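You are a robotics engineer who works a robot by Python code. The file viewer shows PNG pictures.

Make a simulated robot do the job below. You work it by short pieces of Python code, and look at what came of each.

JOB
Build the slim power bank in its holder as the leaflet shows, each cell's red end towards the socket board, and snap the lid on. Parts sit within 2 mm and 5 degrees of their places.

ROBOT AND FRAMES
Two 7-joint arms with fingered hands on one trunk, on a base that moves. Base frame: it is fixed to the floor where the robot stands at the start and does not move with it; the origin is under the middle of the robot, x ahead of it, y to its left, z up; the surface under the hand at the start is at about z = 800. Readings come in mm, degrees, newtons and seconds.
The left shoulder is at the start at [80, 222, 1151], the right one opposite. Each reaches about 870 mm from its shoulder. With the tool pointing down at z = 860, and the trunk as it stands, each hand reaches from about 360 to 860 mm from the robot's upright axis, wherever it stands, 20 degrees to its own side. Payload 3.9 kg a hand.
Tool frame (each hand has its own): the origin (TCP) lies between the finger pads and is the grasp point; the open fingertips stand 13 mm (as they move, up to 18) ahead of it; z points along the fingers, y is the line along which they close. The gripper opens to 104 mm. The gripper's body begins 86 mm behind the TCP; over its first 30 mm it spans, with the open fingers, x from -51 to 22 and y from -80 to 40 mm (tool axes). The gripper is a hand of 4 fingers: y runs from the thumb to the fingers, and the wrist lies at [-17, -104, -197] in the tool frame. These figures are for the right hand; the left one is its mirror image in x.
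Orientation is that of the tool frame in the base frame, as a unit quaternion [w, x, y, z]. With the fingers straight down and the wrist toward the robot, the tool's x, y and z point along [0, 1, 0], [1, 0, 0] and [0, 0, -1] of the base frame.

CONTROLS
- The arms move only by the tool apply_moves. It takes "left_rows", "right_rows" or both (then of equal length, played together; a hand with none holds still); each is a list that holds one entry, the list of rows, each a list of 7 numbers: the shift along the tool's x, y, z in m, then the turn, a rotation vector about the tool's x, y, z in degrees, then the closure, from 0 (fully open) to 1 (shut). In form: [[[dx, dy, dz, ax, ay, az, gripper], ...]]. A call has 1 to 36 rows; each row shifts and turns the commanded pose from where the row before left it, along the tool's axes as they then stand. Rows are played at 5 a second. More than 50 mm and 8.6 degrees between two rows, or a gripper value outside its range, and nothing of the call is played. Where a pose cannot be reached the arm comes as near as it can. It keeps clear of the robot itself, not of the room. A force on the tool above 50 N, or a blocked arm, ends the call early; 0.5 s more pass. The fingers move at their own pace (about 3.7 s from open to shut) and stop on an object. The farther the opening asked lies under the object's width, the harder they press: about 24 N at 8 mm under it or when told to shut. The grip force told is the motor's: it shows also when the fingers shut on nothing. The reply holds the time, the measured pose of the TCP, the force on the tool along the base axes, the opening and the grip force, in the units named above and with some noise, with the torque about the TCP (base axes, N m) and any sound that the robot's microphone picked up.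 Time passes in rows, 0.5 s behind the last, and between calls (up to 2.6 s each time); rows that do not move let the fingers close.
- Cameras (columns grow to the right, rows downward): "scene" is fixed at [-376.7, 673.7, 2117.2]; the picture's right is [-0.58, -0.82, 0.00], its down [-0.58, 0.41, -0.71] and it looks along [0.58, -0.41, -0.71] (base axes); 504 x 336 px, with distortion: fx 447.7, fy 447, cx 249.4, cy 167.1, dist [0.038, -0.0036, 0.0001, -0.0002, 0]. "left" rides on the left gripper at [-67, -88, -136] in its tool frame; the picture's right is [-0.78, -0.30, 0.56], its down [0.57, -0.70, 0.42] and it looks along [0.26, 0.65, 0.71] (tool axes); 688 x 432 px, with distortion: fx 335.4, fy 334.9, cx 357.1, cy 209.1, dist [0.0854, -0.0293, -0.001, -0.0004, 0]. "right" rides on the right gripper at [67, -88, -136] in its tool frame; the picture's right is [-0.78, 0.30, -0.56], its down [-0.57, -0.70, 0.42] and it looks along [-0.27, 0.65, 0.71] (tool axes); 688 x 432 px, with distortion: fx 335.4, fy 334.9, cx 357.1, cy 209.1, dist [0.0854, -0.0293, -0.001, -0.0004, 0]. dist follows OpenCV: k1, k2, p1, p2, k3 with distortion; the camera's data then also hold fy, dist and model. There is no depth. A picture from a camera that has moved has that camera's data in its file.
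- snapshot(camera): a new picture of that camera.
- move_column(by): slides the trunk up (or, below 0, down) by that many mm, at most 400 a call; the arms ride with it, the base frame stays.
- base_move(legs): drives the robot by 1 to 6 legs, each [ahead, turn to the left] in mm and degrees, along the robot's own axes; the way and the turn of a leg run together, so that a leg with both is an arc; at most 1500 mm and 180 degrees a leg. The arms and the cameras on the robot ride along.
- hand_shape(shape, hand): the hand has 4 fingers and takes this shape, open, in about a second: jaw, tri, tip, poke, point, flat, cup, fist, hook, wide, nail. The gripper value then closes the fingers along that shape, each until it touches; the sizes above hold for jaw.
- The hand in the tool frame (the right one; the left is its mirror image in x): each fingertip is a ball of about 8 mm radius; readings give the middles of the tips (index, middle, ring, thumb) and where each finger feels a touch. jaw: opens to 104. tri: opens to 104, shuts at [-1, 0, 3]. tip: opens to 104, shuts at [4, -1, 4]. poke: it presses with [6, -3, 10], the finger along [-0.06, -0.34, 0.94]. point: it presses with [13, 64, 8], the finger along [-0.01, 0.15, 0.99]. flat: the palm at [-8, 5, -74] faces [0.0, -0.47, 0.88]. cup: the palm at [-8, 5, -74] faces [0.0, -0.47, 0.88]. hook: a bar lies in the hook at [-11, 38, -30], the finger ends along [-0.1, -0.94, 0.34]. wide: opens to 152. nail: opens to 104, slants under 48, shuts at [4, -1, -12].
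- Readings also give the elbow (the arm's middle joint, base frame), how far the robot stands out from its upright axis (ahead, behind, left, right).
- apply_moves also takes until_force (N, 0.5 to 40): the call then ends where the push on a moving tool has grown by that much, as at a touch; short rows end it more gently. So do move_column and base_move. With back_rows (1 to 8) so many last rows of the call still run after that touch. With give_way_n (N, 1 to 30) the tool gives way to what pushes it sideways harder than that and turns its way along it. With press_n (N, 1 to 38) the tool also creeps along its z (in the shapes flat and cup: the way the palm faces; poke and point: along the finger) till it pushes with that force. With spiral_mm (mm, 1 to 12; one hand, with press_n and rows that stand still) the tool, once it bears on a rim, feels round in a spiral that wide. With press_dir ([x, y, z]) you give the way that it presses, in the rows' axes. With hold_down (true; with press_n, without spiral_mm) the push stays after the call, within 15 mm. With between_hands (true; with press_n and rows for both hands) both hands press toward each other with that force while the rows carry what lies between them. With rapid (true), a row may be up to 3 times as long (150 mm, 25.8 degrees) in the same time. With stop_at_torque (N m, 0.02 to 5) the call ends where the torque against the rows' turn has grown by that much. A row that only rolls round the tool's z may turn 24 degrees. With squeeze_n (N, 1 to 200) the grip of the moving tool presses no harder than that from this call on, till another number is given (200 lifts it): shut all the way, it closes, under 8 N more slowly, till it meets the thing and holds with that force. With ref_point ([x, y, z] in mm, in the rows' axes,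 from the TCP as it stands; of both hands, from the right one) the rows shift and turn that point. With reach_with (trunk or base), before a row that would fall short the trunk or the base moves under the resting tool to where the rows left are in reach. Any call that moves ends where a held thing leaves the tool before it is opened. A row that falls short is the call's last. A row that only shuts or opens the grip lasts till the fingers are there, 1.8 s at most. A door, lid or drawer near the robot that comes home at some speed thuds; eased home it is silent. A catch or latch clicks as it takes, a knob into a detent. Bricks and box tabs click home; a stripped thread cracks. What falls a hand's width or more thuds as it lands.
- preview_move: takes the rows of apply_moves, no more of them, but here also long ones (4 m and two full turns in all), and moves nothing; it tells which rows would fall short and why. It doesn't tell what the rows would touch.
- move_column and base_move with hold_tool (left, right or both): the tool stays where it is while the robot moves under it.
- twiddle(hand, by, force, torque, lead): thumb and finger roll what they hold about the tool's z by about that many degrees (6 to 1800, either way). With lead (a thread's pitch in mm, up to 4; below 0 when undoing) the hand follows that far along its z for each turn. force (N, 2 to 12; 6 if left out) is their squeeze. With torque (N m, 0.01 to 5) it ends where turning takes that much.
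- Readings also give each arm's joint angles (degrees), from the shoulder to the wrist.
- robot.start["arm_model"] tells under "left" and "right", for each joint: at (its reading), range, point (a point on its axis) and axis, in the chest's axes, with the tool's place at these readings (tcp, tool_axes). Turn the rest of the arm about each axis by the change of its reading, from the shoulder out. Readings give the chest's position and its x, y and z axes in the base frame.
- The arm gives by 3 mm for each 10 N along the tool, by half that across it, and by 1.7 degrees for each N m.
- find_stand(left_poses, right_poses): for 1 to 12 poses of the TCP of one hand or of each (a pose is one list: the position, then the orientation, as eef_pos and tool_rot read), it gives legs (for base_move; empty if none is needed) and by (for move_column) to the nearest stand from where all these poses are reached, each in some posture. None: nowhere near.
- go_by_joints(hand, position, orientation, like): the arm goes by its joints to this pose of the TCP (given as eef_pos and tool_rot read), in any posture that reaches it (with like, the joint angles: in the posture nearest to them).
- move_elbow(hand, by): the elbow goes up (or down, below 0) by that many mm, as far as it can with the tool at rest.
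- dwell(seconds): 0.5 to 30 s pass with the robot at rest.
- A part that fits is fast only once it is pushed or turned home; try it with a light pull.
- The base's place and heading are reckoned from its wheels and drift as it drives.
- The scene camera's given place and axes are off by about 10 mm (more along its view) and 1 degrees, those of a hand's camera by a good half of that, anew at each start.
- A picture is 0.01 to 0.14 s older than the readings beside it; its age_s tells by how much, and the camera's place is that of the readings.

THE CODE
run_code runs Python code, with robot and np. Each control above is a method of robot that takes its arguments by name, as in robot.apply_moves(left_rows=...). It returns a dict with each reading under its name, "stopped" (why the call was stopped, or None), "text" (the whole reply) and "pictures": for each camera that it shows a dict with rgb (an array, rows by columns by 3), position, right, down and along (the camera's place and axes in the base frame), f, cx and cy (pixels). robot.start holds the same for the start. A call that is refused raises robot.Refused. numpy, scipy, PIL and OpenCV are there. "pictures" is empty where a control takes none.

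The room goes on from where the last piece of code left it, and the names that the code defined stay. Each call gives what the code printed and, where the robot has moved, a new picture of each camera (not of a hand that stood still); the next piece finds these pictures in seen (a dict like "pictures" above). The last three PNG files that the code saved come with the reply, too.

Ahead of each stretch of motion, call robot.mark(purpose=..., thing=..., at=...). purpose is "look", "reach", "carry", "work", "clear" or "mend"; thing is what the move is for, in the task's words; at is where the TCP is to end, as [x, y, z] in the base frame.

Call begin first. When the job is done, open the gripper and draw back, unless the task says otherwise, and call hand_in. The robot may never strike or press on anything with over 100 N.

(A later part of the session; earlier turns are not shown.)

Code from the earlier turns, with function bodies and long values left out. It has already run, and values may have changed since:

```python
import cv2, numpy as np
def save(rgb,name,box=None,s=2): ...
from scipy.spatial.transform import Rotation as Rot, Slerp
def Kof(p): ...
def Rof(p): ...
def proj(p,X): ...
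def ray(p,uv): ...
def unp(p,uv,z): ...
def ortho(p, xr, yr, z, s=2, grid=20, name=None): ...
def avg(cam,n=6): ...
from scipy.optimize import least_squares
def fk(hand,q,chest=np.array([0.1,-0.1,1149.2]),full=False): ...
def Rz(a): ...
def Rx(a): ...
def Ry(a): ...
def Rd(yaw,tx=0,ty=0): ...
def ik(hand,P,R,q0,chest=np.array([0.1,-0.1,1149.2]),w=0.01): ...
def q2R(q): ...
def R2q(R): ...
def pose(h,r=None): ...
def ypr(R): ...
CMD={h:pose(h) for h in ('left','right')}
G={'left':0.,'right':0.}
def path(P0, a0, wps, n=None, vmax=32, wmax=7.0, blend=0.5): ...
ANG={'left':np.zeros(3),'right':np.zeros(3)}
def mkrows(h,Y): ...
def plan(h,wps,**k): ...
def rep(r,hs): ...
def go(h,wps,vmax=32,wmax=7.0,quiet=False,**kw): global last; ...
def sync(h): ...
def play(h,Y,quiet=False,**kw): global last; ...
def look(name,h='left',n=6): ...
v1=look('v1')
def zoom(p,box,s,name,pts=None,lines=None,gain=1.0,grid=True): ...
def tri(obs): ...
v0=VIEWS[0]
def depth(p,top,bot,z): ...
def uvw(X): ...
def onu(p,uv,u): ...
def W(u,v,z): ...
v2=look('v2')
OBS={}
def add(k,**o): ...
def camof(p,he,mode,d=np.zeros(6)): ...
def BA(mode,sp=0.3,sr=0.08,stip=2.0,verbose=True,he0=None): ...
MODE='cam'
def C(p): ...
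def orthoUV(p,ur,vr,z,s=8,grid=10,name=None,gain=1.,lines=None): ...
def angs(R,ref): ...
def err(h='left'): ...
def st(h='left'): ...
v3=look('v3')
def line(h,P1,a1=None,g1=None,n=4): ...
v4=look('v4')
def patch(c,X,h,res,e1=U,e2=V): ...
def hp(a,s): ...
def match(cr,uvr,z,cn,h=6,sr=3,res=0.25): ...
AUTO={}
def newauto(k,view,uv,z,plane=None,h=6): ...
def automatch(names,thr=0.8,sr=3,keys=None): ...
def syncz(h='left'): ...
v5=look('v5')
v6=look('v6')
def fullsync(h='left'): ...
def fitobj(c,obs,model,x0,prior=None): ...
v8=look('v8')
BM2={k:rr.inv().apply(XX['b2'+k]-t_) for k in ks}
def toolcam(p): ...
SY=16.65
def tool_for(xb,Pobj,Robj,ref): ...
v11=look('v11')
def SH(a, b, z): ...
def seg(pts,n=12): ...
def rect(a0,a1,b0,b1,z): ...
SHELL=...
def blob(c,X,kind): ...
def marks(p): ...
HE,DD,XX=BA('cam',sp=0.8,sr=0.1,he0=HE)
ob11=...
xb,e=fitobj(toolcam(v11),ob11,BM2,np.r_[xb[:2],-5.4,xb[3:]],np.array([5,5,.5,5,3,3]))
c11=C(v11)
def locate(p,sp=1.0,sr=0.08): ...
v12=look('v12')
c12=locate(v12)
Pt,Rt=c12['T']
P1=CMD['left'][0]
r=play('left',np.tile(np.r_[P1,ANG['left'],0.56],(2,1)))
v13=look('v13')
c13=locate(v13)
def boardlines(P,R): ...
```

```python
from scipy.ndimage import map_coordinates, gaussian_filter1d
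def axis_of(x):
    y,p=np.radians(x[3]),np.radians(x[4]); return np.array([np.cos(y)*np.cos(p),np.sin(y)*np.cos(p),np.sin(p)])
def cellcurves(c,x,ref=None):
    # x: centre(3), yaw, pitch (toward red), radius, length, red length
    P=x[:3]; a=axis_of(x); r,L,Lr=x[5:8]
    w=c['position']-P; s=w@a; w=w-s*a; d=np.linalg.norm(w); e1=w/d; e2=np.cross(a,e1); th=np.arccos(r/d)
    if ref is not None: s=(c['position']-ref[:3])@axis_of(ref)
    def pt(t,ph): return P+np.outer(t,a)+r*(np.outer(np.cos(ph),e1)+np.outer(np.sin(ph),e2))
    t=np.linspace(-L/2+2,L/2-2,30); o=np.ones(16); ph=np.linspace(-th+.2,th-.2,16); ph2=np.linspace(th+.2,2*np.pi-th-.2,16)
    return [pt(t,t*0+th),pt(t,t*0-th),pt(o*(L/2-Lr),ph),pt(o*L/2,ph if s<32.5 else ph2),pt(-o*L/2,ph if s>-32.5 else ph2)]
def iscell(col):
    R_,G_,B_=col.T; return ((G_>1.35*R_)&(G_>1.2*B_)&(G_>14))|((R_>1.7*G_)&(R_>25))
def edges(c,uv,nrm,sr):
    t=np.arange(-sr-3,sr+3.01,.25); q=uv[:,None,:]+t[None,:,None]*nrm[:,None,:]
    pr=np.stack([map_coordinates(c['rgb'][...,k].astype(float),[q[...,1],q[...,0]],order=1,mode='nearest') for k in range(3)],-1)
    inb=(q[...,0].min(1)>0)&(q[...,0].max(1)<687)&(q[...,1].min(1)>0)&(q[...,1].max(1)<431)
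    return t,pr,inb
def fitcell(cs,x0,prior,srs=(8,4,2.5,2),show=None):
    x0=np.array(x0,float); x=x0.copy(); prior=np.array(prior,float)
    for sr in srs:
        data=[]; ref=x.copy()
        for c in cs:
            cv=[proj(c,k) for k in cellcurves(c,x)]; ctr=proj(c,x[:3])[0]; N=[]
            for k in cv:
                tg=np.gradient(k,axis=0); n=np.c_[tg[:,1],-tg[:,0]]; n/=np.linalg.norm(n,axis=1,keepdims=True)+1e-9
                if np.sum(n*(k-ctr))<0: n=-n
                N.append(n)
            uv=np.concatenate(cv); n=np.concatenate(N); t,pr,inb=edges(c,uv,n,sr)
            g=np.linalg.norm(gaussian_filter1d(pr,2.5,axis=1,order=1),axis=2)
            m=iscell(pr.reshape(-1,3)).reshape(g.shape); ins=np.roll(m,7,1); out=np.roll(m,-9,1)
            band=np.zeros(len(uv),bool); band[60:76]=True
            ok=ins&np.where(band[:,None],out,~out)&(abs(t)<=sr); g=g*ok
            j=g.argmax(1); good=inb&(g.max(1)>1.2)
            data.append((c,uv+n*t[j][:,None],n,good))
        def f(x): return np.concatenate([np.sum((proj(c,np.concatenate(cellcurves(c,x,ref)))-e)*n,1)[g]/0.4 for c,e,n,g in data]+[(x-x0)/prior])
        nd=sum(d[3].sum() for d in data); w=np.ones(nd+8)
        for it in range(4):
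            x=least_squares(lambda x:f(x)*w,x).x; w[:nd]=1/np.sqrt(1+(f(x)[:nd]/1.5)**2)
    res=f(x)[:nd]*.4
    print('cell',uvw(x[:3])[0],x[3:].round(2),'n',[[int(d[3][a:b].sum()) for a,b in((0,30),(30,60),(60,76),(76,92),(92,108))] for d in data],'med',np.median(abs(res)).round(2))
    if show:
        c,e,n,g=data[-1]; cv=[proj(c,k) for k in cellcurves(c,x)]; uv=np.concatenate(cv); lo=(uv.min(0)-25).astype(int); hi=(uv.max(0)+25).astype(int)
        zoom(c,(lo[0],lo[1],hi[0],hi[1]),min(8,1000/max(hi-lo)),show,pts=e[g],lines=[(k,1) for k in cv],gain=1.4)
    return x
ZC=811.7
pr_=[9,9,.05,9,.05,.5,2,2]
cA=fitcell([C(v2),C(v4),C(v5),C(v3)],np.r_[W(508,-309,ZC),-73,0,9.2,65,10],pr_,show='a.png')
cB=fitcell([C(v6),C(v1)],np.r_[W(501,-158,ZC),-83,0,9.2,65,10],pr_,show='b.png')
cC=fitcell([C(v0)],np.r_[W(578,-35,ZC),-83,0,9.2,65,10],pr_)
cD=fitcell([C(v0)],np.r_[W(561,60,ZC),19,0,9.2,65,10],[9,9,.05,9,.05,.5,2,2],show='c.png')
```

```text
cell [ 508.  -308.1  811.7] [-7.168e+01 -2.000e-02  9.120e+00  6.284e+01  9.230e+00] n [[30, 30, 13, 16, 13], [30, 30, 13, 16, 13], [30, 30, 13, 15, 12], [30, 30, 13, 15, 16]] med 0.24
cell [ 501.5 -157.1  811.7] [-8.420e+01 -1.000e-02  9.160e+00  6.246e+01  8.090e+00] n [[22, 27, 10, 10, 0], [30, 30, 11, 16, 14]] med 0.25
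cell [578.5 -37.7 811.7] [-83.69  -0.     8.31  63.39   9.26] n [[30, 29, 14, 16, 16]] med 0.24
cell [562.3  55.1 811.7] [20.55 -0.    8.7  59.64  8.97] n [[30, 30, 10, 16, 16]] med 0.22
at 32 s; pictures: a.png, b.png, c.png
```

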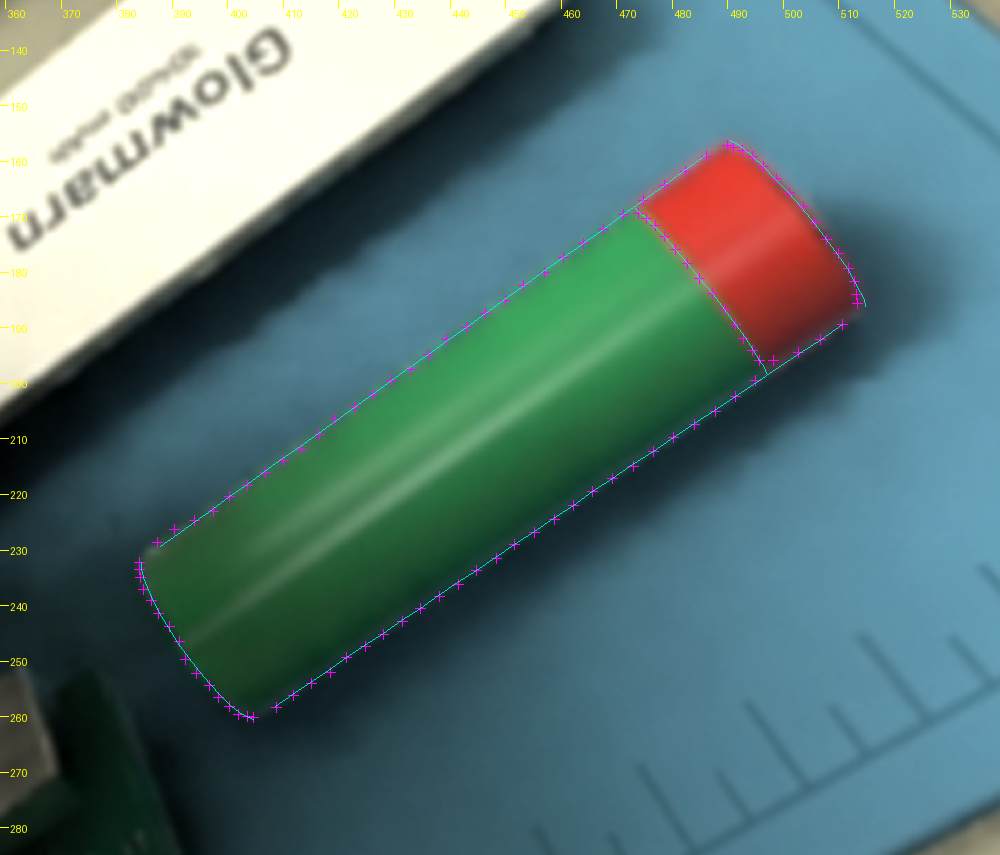

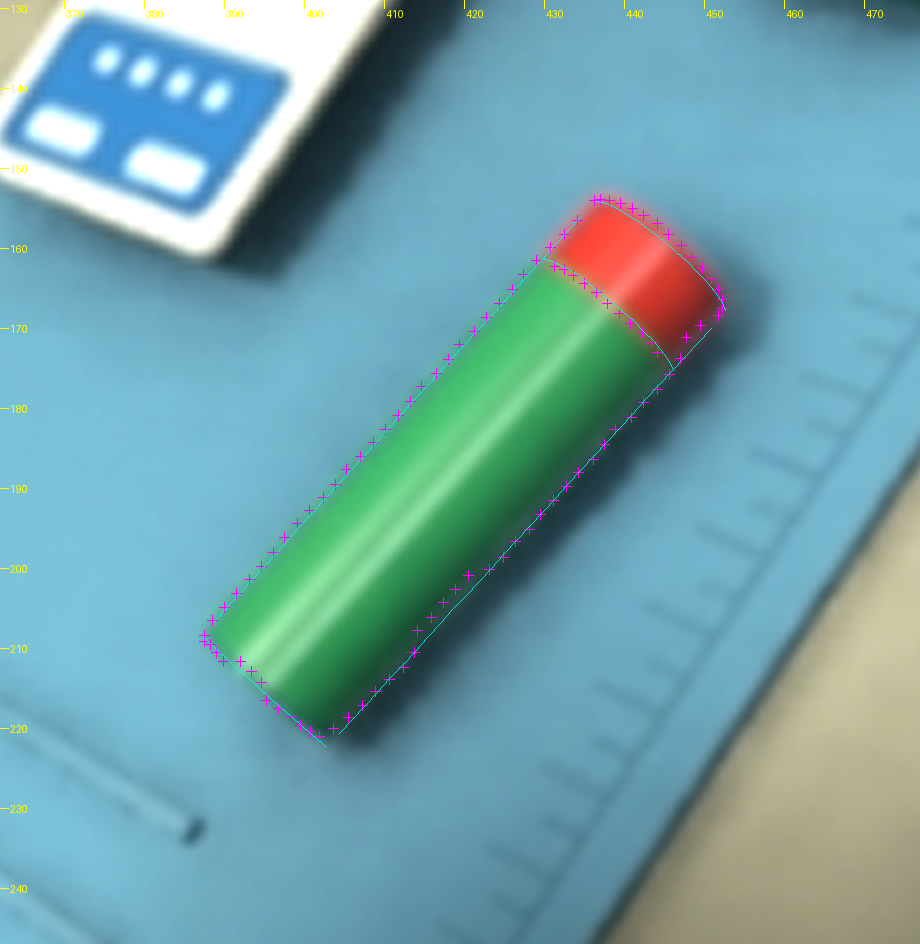

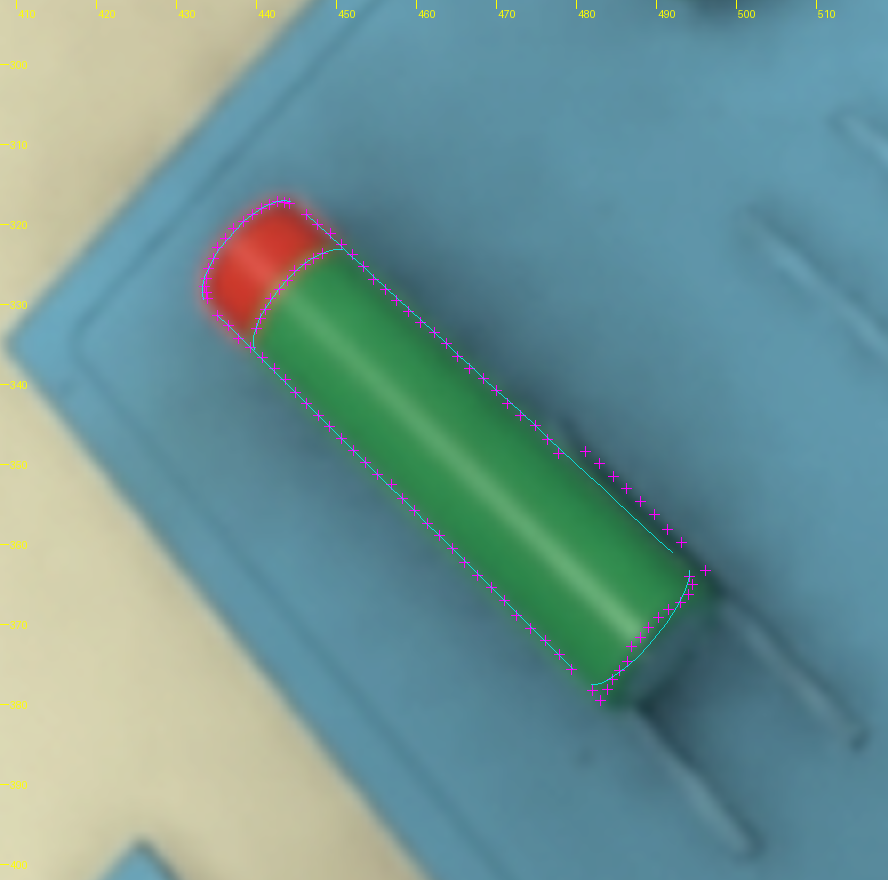

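```python
MID=np.array([-5.5,-0.5,3.3]); SK=7.8
def grasp_pose(x,up=4.5,mid=None,sk=None):
    a=np.array([x[3]+(SK if sk is None else sk),0,0]); P=x[:3]+0.5*axis_of(x)+[0,0,up]-Rd(*a)@(MID if mid is None else mid); return P,a
Pg,ag=grasp_pose(cC)
P0_=CMD['left'][0]
robot.mark(purpose='reach',thing='first cell',at=[float(v) for v in Pg.round(0)])
r=go('left',[(P0_+[0,0,35],ANG['left']+[4,0,2],0.54,2),((P0_+Pg)/2*[1,1,0]+[0,0,885],(-112,0,0),0.25),(Pg+[0,0,42],ag,0.0)]); st()
last=robot.hand_shape(shape='tip',hand='left'); G['left']=0.; rep(last,['left'])
v14=look('v14'); c14=C(v14)
CS=[9.15,62.9,9.1]; prm=[9,9,.05,9,.05,.05,.1,.2]
cC=fitcell([c14],np.r_[cC[:5],CS],prm,show='a.png')
```

```text
t 35.8 stopped None
left [569.6 131.2 860.6] ypr [-7.599e+01 -3.000e-02  2.300e-01] F [0.1, 0.2, 0.4] T [-0.01, -0.01, -0.02] w 101.5 gf 0.0 
  tips [[-12.6, 53.7, 3.7], [11.1, -4.1, -45.6], [29.8, -6.8, -54.6], [0.1, -60.1, 0.2]] q [52.9, 62.8, -56.4, 103.7, 97.2, -54.9, -33.5] elb [272.8, 436.5, 1101.5]
{"left joints allow a turn about the tool's z of": [150.0, -180.0]}
  uvz [583.1 -41.1 860.6] ang [-7.599e+01 -3.000e-02  2.300e-01] cmd [583.9 -39.  861.5] [-75.89   0.     0.  ] G 0.0
t 36.7 stopped None
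left [569.4 131.  860.5] ypr [-7.611e+01 -3.000e-02  2.300e-01] F [-0.4, -0.2, 0.1] T [-0.02, -0.01, 0.01] w 94.9 gf 0.0 
  tips [[-12.6, 53.7, 3.7], [11.1, -4.1, -45.6], [29.8, -6.8, -54.6], [0.1, -60.1, 0.2]] q [53.0, 62.8, -56.4, 103.7, 97.2, -55.0, -33.6] elb [272.8, 436.5, 1101.5]
cell [579.3 -38.  811.7] [-83.29  -0.     9.33  62.96   8.96] n [[29, 29, 10, 16, 3]] med 0.25
at 39 s; pictures: scene, left, a.png
```

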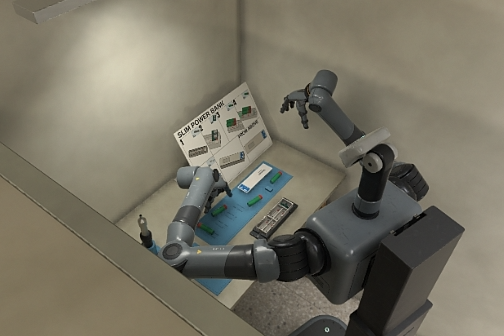

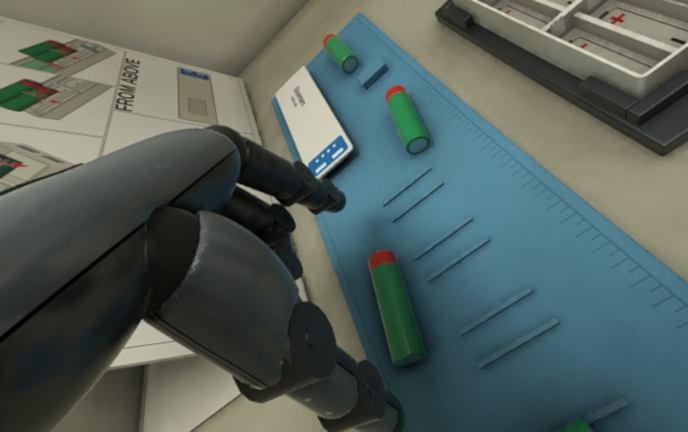

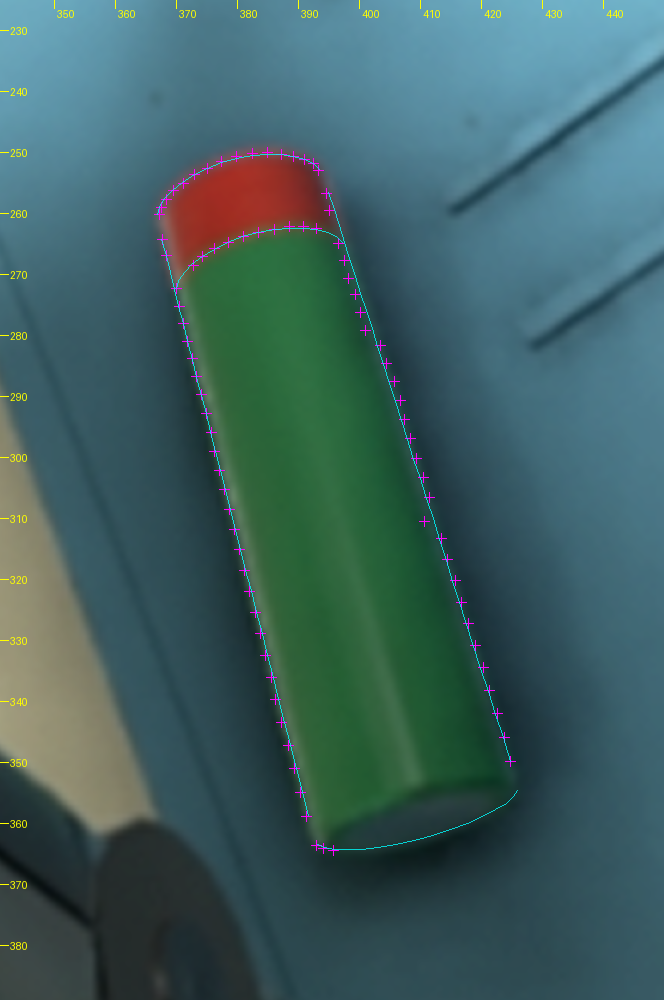

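```python
MID=np.array([-5.7,-2.3,3.1]); SK=8.1
Pg,ag=grasp_pose(cC)
def err2(c,h='left'):
    Pt,Rt=c['T']; return CMD[h][0]-Pt, ANG[h]-angs(Rt,ANG[h][0])
eP,eA=err2(c14); print(uvw(Pg),ag,uvw(eP),eA)
r=go('left',[(Pg+eP+[0,0,22],ag+eA,0.14,1),(Pg+eP,ag+eA,0.18,2)]); st()
v15=look('v15'); c15=C(v15)
cC2=fitcell([c15],np.r_[cC[:5],CS],prm)
def tipsrel(c,tips,x):
    Pt,Rt=c['T']; a=axis_of(x); e=np.cross([0,0,1],a); e/=np.linalg.norm(e); return ((Pt+np.array(tips)@Rt.T-x[:3])@np.array([a,e,np.cross(a,e)]).T).round(1)
print(tipsrel(c15,v15['tips'][[0,3]],cC2))
def showcell(c,x,name,box=(260,160,470,420),s=4.5,extra=[],gain=1.6):
    zoom(c,box,s,name,lines=[(proj(c,k),1) for k in cellcurves(c,x)]+extra,pts=proj(c,c['T'][0]+c['tips']@c['T'][1].T),gain=gain)
showcell(c15,cC2,'a.png')
```

```text
[[584.8 -41.  819.3]] [-75.19486769   0.           0.        ] [[0.6 1.4 0.5]] [ 0.13432266 -0.01089103 -0.40115123]
t 42.4 stopped None
left [571.4 131.7 817.6] ypr [-7.507e+01  7.000e-02 -5.700e-01] F [0.3, 0.0, 0.0] T [0.02, 0.02, 0.03] w 92.3 gf 8.6 
  tips [[-11.3, 46.1, 5.8], [11.5, -2.6, -46.2], [29.8, -6.8, -54.6], [0.1, -49.8, 3.8]] q [50.3, 59.7, -58.3, 100.1, 94.8, -52.3, -35.1] elb [273.1, 430.2, 1078.4]
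{"left joints allow a turn about the tool's z of": [150.0, -180.0]}
  uvz [584.9 -41.1 817.6] ang [-7.507e+01  7.000e-02 -5.700e-01] cmd [585.4 -39.5 819.9] [-7.506e+01 -1.000e-02 -4.000e-01] G 0.18000000000000002
cell [578.  -39.3 811.7] [-8.364e+01 -1.000e-02  9.050e+00  6.290e+01  9.120e+00] n [[29, 26, 10, 16, 0]] med 0.28
[[ 47.    2.4  -0.7]
 [-49.5  -0.7   1.3]]
at 43 s; pictures: scene, left, a.png
```

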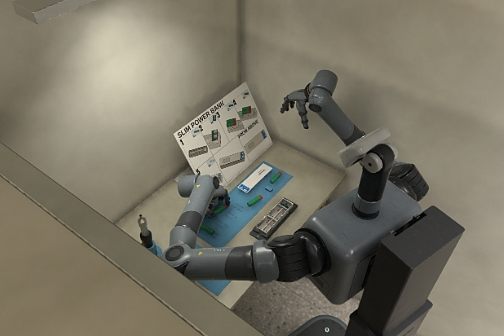

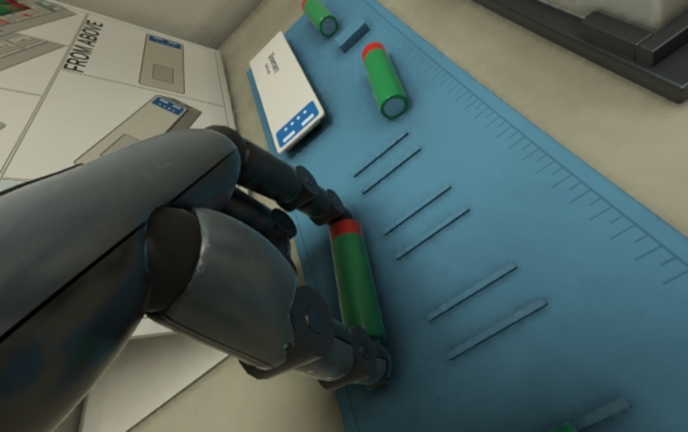

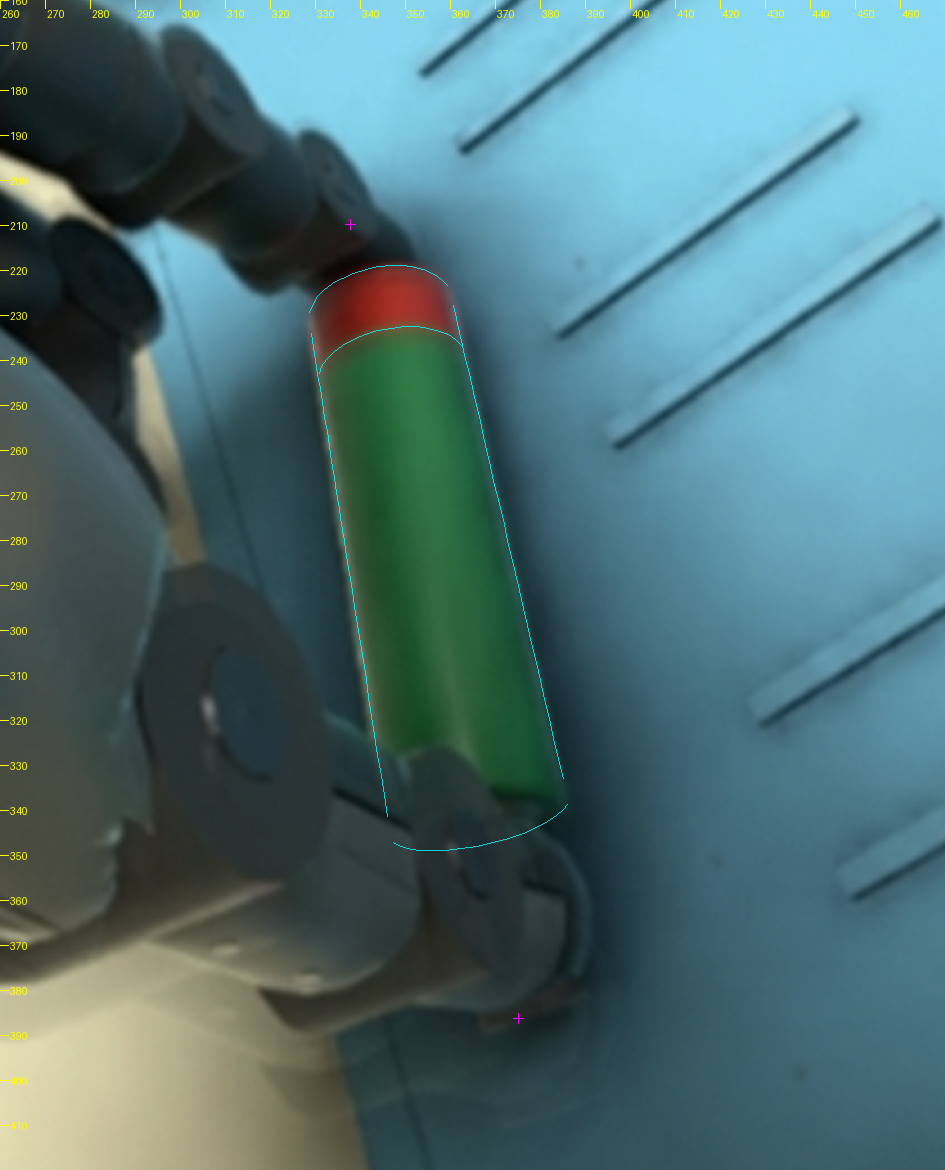

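```python
last=robot.dwell(seconds=0.5); rep(last,['left']); st()
v15=look('v15b'); c15=C(v15)
cC2=fitcell([c15],np.r_[cC[:5],CS],prm)
print(tipsrel(c15,v15['tips'][[0,3]],cC2), uvw(c15['T'][0]))
showcell(c15,cC2,'a.png')
```

```text
t 43.5 stopped None
left [571.5 131.8 817.4] ypr [-7.507e+01 -5.000e-02 -4.700e-01] F [-0.3, -0.7, -0.1] T [0.0, 0.01, -0.04] w 91.5 gf 8.7 
  tips [[-10.0, 40.8, 6.8], [10.4, -2.8, -56.8], [30.2, -5.6, -64.1], [-0.4, -40.2, 4.9]] q [50.3, 59.6, -58.3, 100.1, 94.8, -52.3, -35.2] elb [269.5, 428.5, 1080.9]
{'left_mean force': [0.18, 0.02, -0.08], 'right_mean force': [-0.25, -0.17, -0.13]}
  uvz [585.1 -41.  817.4] ang [-7.507e+01 -5.000e-02 -4.700e-01] cmd [585.4 -39.5 819.9] [-7.506e+01 -1.000e-02 -4.000e-01] G 0.18000000000000002
cell [578.2 -39.5 811.7] [-8.39e+01 -1.00e-02  9.15e+00  6.29e+01  8.98e+00] n [[30, 25, 10, 16, 0]] med 0.23
[[ 41.4   2.9  -1.8]
 [-40.1  -0.1   0.1]] [[584.7 -40.3 816.7]]
at 44 s; pictures: scene, a.png
```

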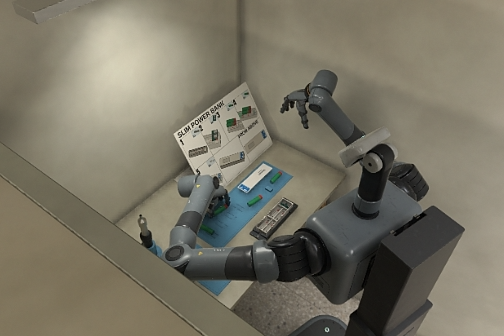

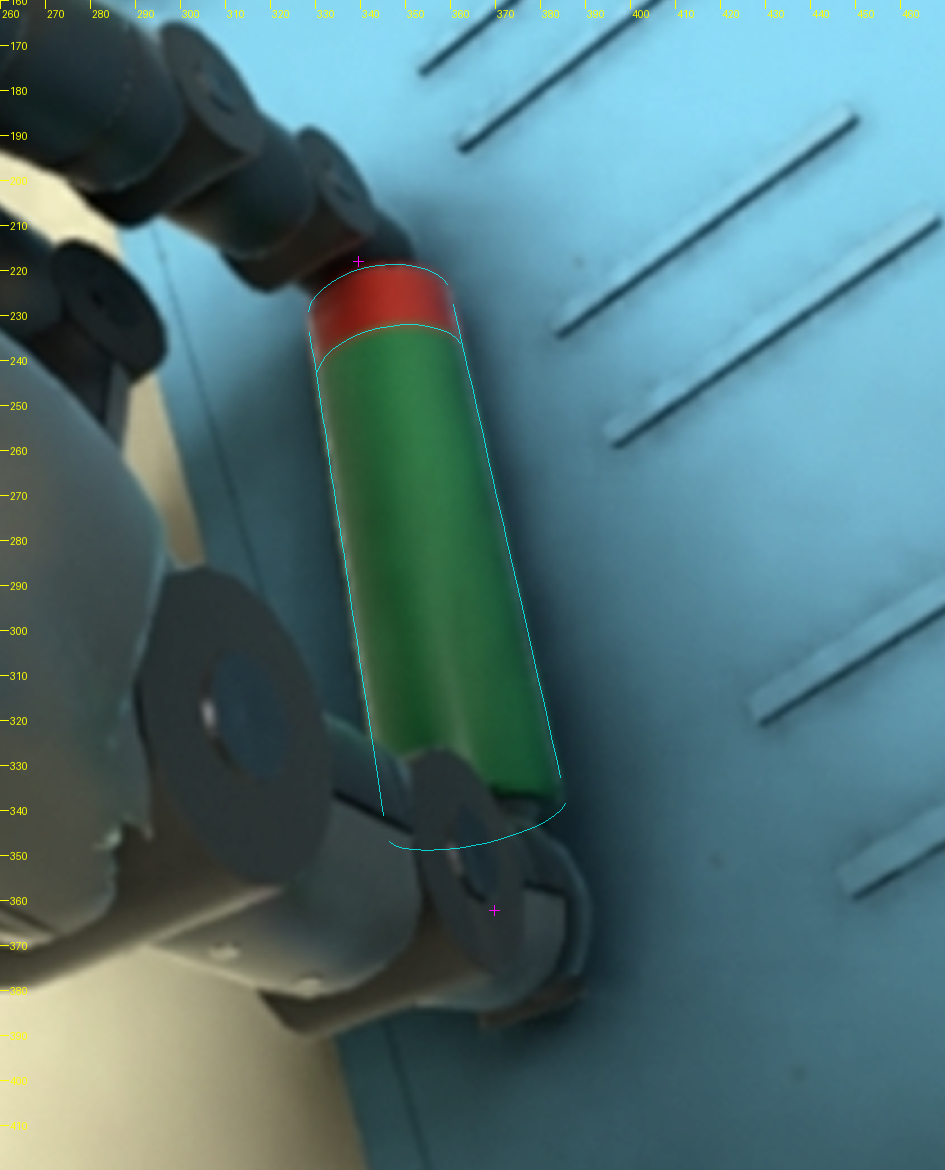

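```python
print(last['text'][:700])
P1=CMD['left'][0]+W(-1.3,0,5.0); a1=ANG['left']+[-1.9,0,0]
Y=np.r_[line('left',CMD['left'][0],g1=0.06,n=1),line('left',P1,a1,n=3)]; Y[:,6]=0.06
r=play('left',Y,squeeze_n=200); st()
v16=look('v16'); c16=C(v16)
cC2=fitcell([c16],np.r_[cC[:5],CS],prm)
print(tipsrel(c16,v16['tips'][[0,3]],cC2),tipsrel(c16,v15['tips'][[0,3]],cC2), uvw(c16['T'][0]))
showcell(c16,cC2,'a.png')
```

```text
t: 43.5
left_eef_pos: [571.5, 131.8, 817.4]
left_tool_rot: [0.001, 0.992, 0.13, -0.004]
left_wrist_force: [-0.3, -0.7, -0.1]
left_mean force: [0.18, 0.02, -0.08]
left_ft_torque: [0.0, 0.01, -0.04]
left_width: 91.5
left_gripper_force: 8.7
left_shape: tip
left_fingertips: [[-10.0, 40.8, 6.8], [10.4, -2.8, -56.8], [30.2, -5.6, -64.1], [-0.4, -40.2, 4.9]]
left_joint angles: [50.3, 59.6, -58.3, 100.1, 94.8, -52.3, -35.2]
left_elbow: [269.5, 428.5, 1080.9]
right_eef_pos: [567.6, -210.0, 1092.7]
right_tool_rot: [0.0, 0.707, 0.707, -0.001]
right_wrist_force: [0.3, -1.4, 0.2]
right_mean force: [-0.25, -0.17, -0.13]
right_ft_torque: [0.01, 0.01, 0.0]
right_width: 103.8
right_gripper_force: 0.1
right_s
t 45.7 stopped None
left [570.6 133.6 823.1] ypr [-7.69e+01 -6.00e-02 -4.70e-01] F [0.0, 0.5, -0.8] T [-0.03, 0.0, -0.02] w 92.0 gf 0.1 
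  tips [[-11.5, 55.0, 3.8], [10.5, -3.6, -46.5], [30.2, -6.7, -54.0], [-0.2, -59.2, 2.3]] q [50.6, 59.8, -57.6, 100.1, 96.2, -53.7, -37.1] elb [273.5, 430.1, 1081.5]
{"left joints allow a turn about the tool's z of": [150.0, -180.0]}
  uvz [584.7 -39.1 823.1] ang [-7.69e+01 -6.00e-02 -4.70e-01] cmd [584.1 -39.5 824.9] [-7.696e+01 -1.000e-02 -4.000e-01] G 0.06
cell [577.1 -39.8 811.7] [-8.407e+01 -1.000e-02  9.230e+00  6.287e+01  8.970e+00] n [[30, 29, 10, 16, 2]] med 0.25
[[ 55.    0.5   7.9]
 [-59.7  -2.4   9.2]] [[ 40.7   0.2   4.9]
 [-40.9  -0.3   6.7]] [[582.3 -39.8 823.3]]
at 46 s; pictures: scene, left, a.png
```

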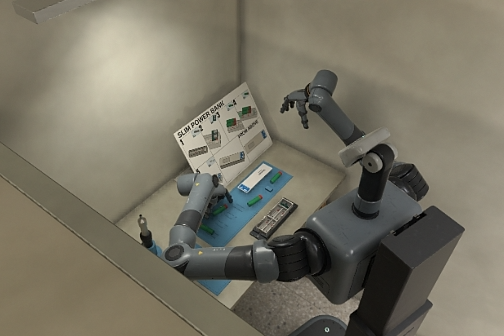

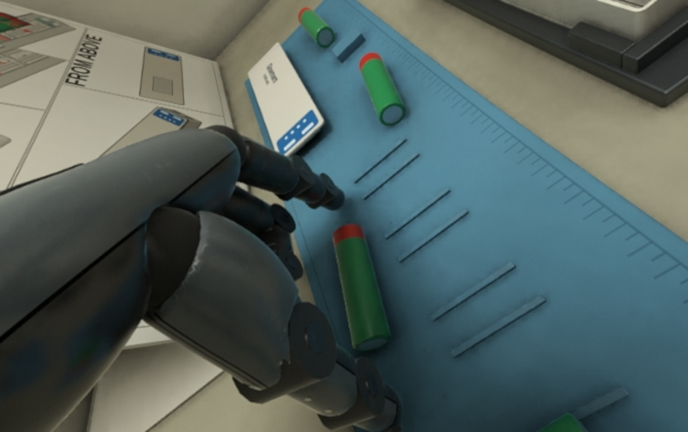

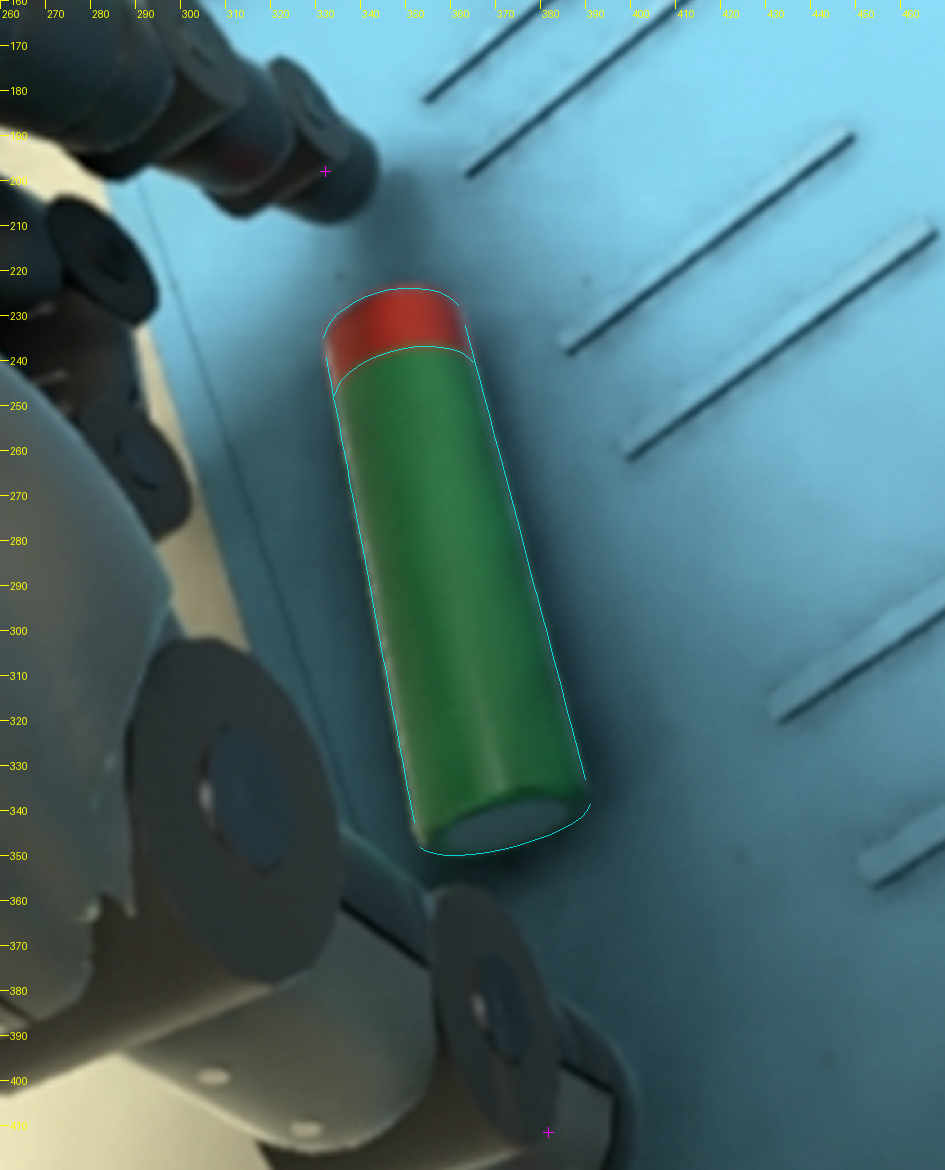

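```python
for k in ['bar1','bar2','dot2','dot4']: AUTO[k]=['start',OBS[k]['start'],815,6]
add('speck',v14=(366.6,241),v16=(335.6,221)); add('speck2',v14=(418.4,245),v16=(390.3,222.2),v15b=(388.7,218.2))
automatch(['v14','v15b','v16'],sr=5,thr=0.6,keys=['bar1','bar2','dot2','dot4'])
for p in (v14,v15,v16):
    c=locate(p); x=fitcell([c],np.r_[cC[:5],CS],prm); print(tipsrel(c,v15['tips'][[0,3]],x))
```

```text
v14 ['bar1 0.98 [ 1.3 -2.1]', 'bar2 0.99 [ 1.2 -2.1]', 'dot2 0.97 [ 1.3 -2.1]', 'dot4 0.98 [ 1.3 -2.2]']
v15b ['bar1 0.99 [0.6 0.3]', 'bar2 0.99 [0.8 0.2]', 'dot2 0.97 [0.7 0.4]', 'dot4 0.97 [0.8 0.4]']
v16 ['bar1 0.98 [-1.  -0.7]', 'bar2 0.99 [-0.9 -0.8]', 'dot2 0.97 [-0.9 -0.7]', 'dot4 0.97 [-1.  -0.7]']
v14 {'plusFN': (0.91, [0.1, -1.8])}
d [[-0.6  0.5 -0.8]] [ 0.1   0.03 -0.11] rms 0.12 true tool [[582.6 -39.9 860.2]] read [[582.8 -41.2 860.5]]
cell [578.4 -36.9 811.7] [-8.348e+01 -1.000e-02  9.310e+00  6.290e+01  8.990e+00] n [[29, 29, 10, 16, 2]] med 0.25
[[ 43.9   0.1  41.5]
 [-37.7  -0.8  43.6]]
v15b {}
d [[-0.5 -0.2  0.1]] [ 0.01 -0.   -0.09] rms 0.08 true tool [[584.2 -40.4 816.8]] read [[585.1 -41.  817.4]]
cell [577.7 -39.7 811.7] [-8.398e+01 -1.000e-02  9.150e+00  6.290e+01  9.000e+00] n [[30, 25, 10, 16, 0]] med 0.22
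[[ 41.4   2.8  -1.7]
 [-40.1  -0.2   0.2]]
v16 {}
d [[ 1.1  0.2 -0.1]] [ 0.04 -0.   -0.01] rms 0.11 true tool [[583.4 -39.6 823.1]] read [[584.7 -39.1 823.1]]
cell [578.1 -39.5 811.7] [-8.410e+01 -2.000e-02  9.220e+00  6.286e+01  8.970e+00] n [[30, 29, 10, 16, 2]] med 0.24
[[ 40.8   0.3   4.7]
 [-40.7  -0.2   6.5]]
at 46 s; pictures: none, as the robot has not moved
```

```python
P1=CMD['left'][0]+W(0,0,-1.5)
Y=line('left',P1,n=2); Y=np.r_[Y,Y[-1:],Y[-1:]]; Y[:,6]=[0.15,0.25,1,1]
r=play('left',Y,squeeze_n=14); st()
v17=look('v17'); automatch(['v17'],sr=5,thr=0.6,keys=['bar1','bar2','dot2','dot4']); c17=locate(v17)
x=fitcell([c17],np.r_[cC[:5],CS],prm); print(tipsrel(c17,v17['tips'][[0,3]],x))
if 'left_touch' in r: print(tipsrel(c17,[t for t in r['left_touch'] if t is not None],x))
showcell(c17,x,'a.png')
```

```text
t 48.2 stopped None
left [569.5 132.  821.5] ypr [-7.69e+01 -6.00e-02 -4.70e-01] F [-0.4, -0.7, -0.5] T [-0.03, -0.01, -0.01] w 61.6 gf 13.6 
  tips [[-10.2, 37.0, 4.5], [11.2, -4.0, -51.6], [30.1, -6.8, -59.9], [0.2, -37.0, 3.1]] q [50.5, 59.6, -57.7, 99.9, 96.1, -53.5, -37.2] elb [273.3, 431.0, 1082.0]
{'left_mean force': [-0.22, 0.47, -0.1], 'left_touch': [[-9.3, 32.8, 5.2], None, None, [1.3, -31.3, 3.3]], 'right_mean force': [0.05, -0.01, -0.04], "left joints allow a turn about the tool's z of": [150.0, -180.0]}
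  uvz [583.2 -40.3 821.5] ang [-7.69e+01 -6.00e-02 -4.70e-01] cmd [584.1 -39.5 823.4] [-7.696e+01 -1.000e-02 -4.000e-01] G 1.0
v17 ['bar1 0.98 [ 1.1 -1.1]', 'bar2 0.98 [ 1.1 -1.1]', 'dot2 0.97 [ 1.1 -1. ]', 'dot4 0.97 [ 1.1 -1.1]']
v17 {}
d [[-0.9  0.2 -0.5]] [ 0.    0.   -0.01] rms 0.05 true tool [[583.  -40.  820.7]] read [[583.2 -40.3 821.5]]
cell [578.8 -39.5 811.7] [-8.57e+01 -1.00e-02  9.20e+00  6.29e+01  9.00e+00] n [[30, 27, 10, 16, 0]] med 0.21
[[ 37.7  -0.2   4.6]
 [-37.   -1.3   5.9]]
[[ 33.4   0.    3.9]
 [-31.5   0.7   5.7]]
at 48 s; pictures: scene, left, a.png
```

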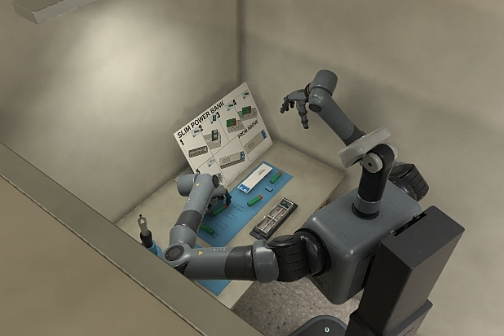

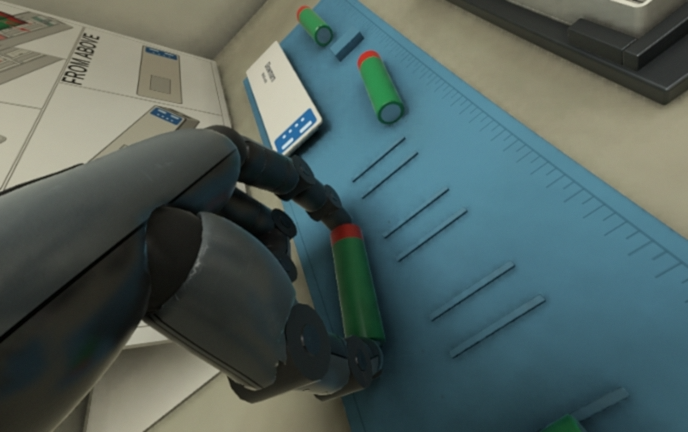

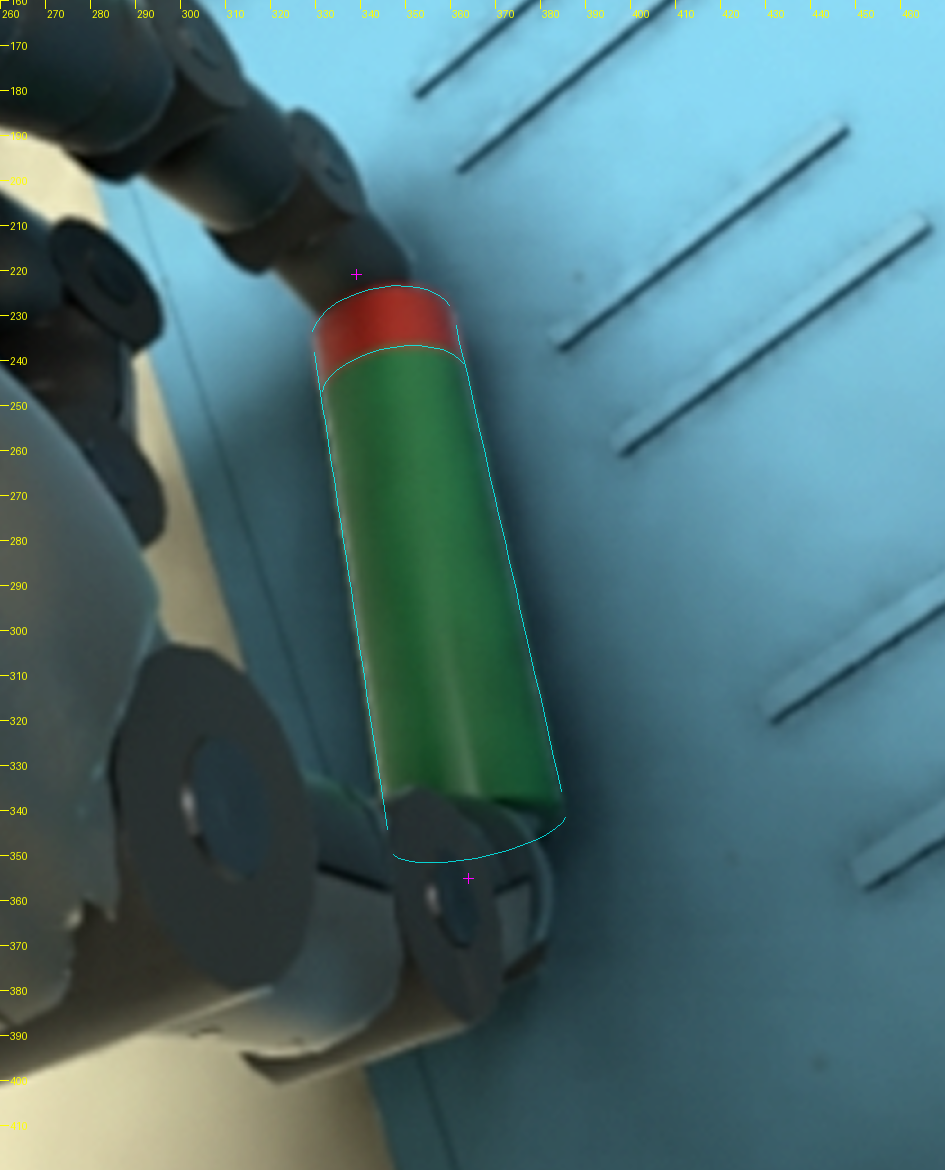

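```python
def to_tool(c,x):
    Pt,Rt=c['T']; return Rt.T@(x[:3]-Pt),Rt.T@axis_of(x)
def from_tool(c,h):
    Pt,Rt=c['T']; a=Rt@h[1]; return np.r_[Pt+Rt@h[0],np.degrees(np.arctan2(a[1],a[0])),np.degrees(np.arcsin(a[2])),CS]
SYc=16.72
def bay(side,far,z): 
    v=(-84.85 if far else -154.65)+0.85
    return W(392.75+side*11.12+(v+172)*0.005,v-side*0.05,z)
def place_pose(h,Pc):
    s=least_squares(lambda a:(Rd(a[0],a[1],0)@h[1]-axis_of([0,0,0,SYc-90,0]))*100,[-65,0]); a=np.r_[s.x,0]
    return Pc-Rd(*a)@h[0],a
held=to_tool(c17,x); print(held)
Pp,ap=place_pose(held,bay(1,True,843)); print(uvw(Pp),ap)
robot.mark(purpose='carry',thing='first cell',at=[float(v) for v in (Pp-[0,0,11]).round(0)])
P0_=CMD['left'][0]; eP=W(0.5,0.5,1.8)
r=go('left',[(P0_+[0,0,42],ANG['left'],1,3),(Pp+eP+[0,0,18],ap,1),(Pp+eP,ap,1,2)]); st()
def checkheld(name,tgt,img='a.png'):
    global held
    p=look(name); c=locate(p); x0=from_tool(c,held)
    x=fitcell([c],x0,[.6,.6,.6,2,2,.05,.05,.1],srs=(4,2.5,2)); h2=to_tool(c,x)
    print('moved in hand',(h2[0]-held[0]).round(2),'to go',uvw(tgt-x[:3])[0],'yaw',round(SYc-90-x[3],2),'pitch',round(x[4],2))
    showcell(c,x,img,box=(270,130,500,400),extra=[proj(c,L) for L in SHELL]); return p,c,x
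v18,c18,x=checkheld('v18',bay(1,True,832))
```

```text
(array([-4.15655481, -0.2308481 ,  9.03915593]), array([-0.15321326,  0.98819189,  0.00157429]))
[[408.5 -83.6 852. ]] [-64.46681404  -0.09127773   0.        ]
t 51.3 stopped None
left [413.9  39.4 851.2] ypr [-64.46  -0.09  -0.14] F [0.5, -0.2, -1.0] T [-0.01, 0.0, 0.01] w 62.2 gf 13.9 
  tips [[-10.2, 37.0, 4.5], [11.2, -2.8, -56.7], [30.4, -4.5, -63.4], [-0.1, -37.7, 3.6]] q [42.4, 66.6, -64.4, 138.2, 52.9, -50.0, 18.9] elb [234.6, 456.2, 1075.1]
{'left_touch': [[-10.1, 32.3, 6.2], None, None, [-1.6, -32.5, 1.9]], "left joints allow a turn about the tool's z of": [210.0, -90.0]}
  uvz [407.3 -83.3 851.2] ang [-64.46  -0.09  -0.14] cmd [409.  -83.1 853.8] [-64.47  -0.09   0.  ] G 1.0
v18 {'plusNF': (0.87, [0.6, 0.2]), 'plusNN': (0.88, [0.8, 0.0]), 'plusFN': (0.91, [0.3, -0.2]), 'minNF': (0.88, [0.3, 0.2]), 'minNN': (0.88, [0.4, -0.3])}
d [[-0.6  0.5  0.6]] [ 0.02 -0.01 -0.12] rms 0.19 true tool [[407.1 -83.5 849.9]] read [[407.3 -83.3 851.2]]
cell [402.7 -84.5 839.7] [-72.96   0.39   9.01  62.9    9.07] n [[29, 27, 11, 16, 1]] med 0.25
moved in hand [-0.29  0.57  1.19] to go [ 1.6  0.4 -7.7] yaw -0.32 pitch 0.39
at 51 s; pictures: scene, left, a.png
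```

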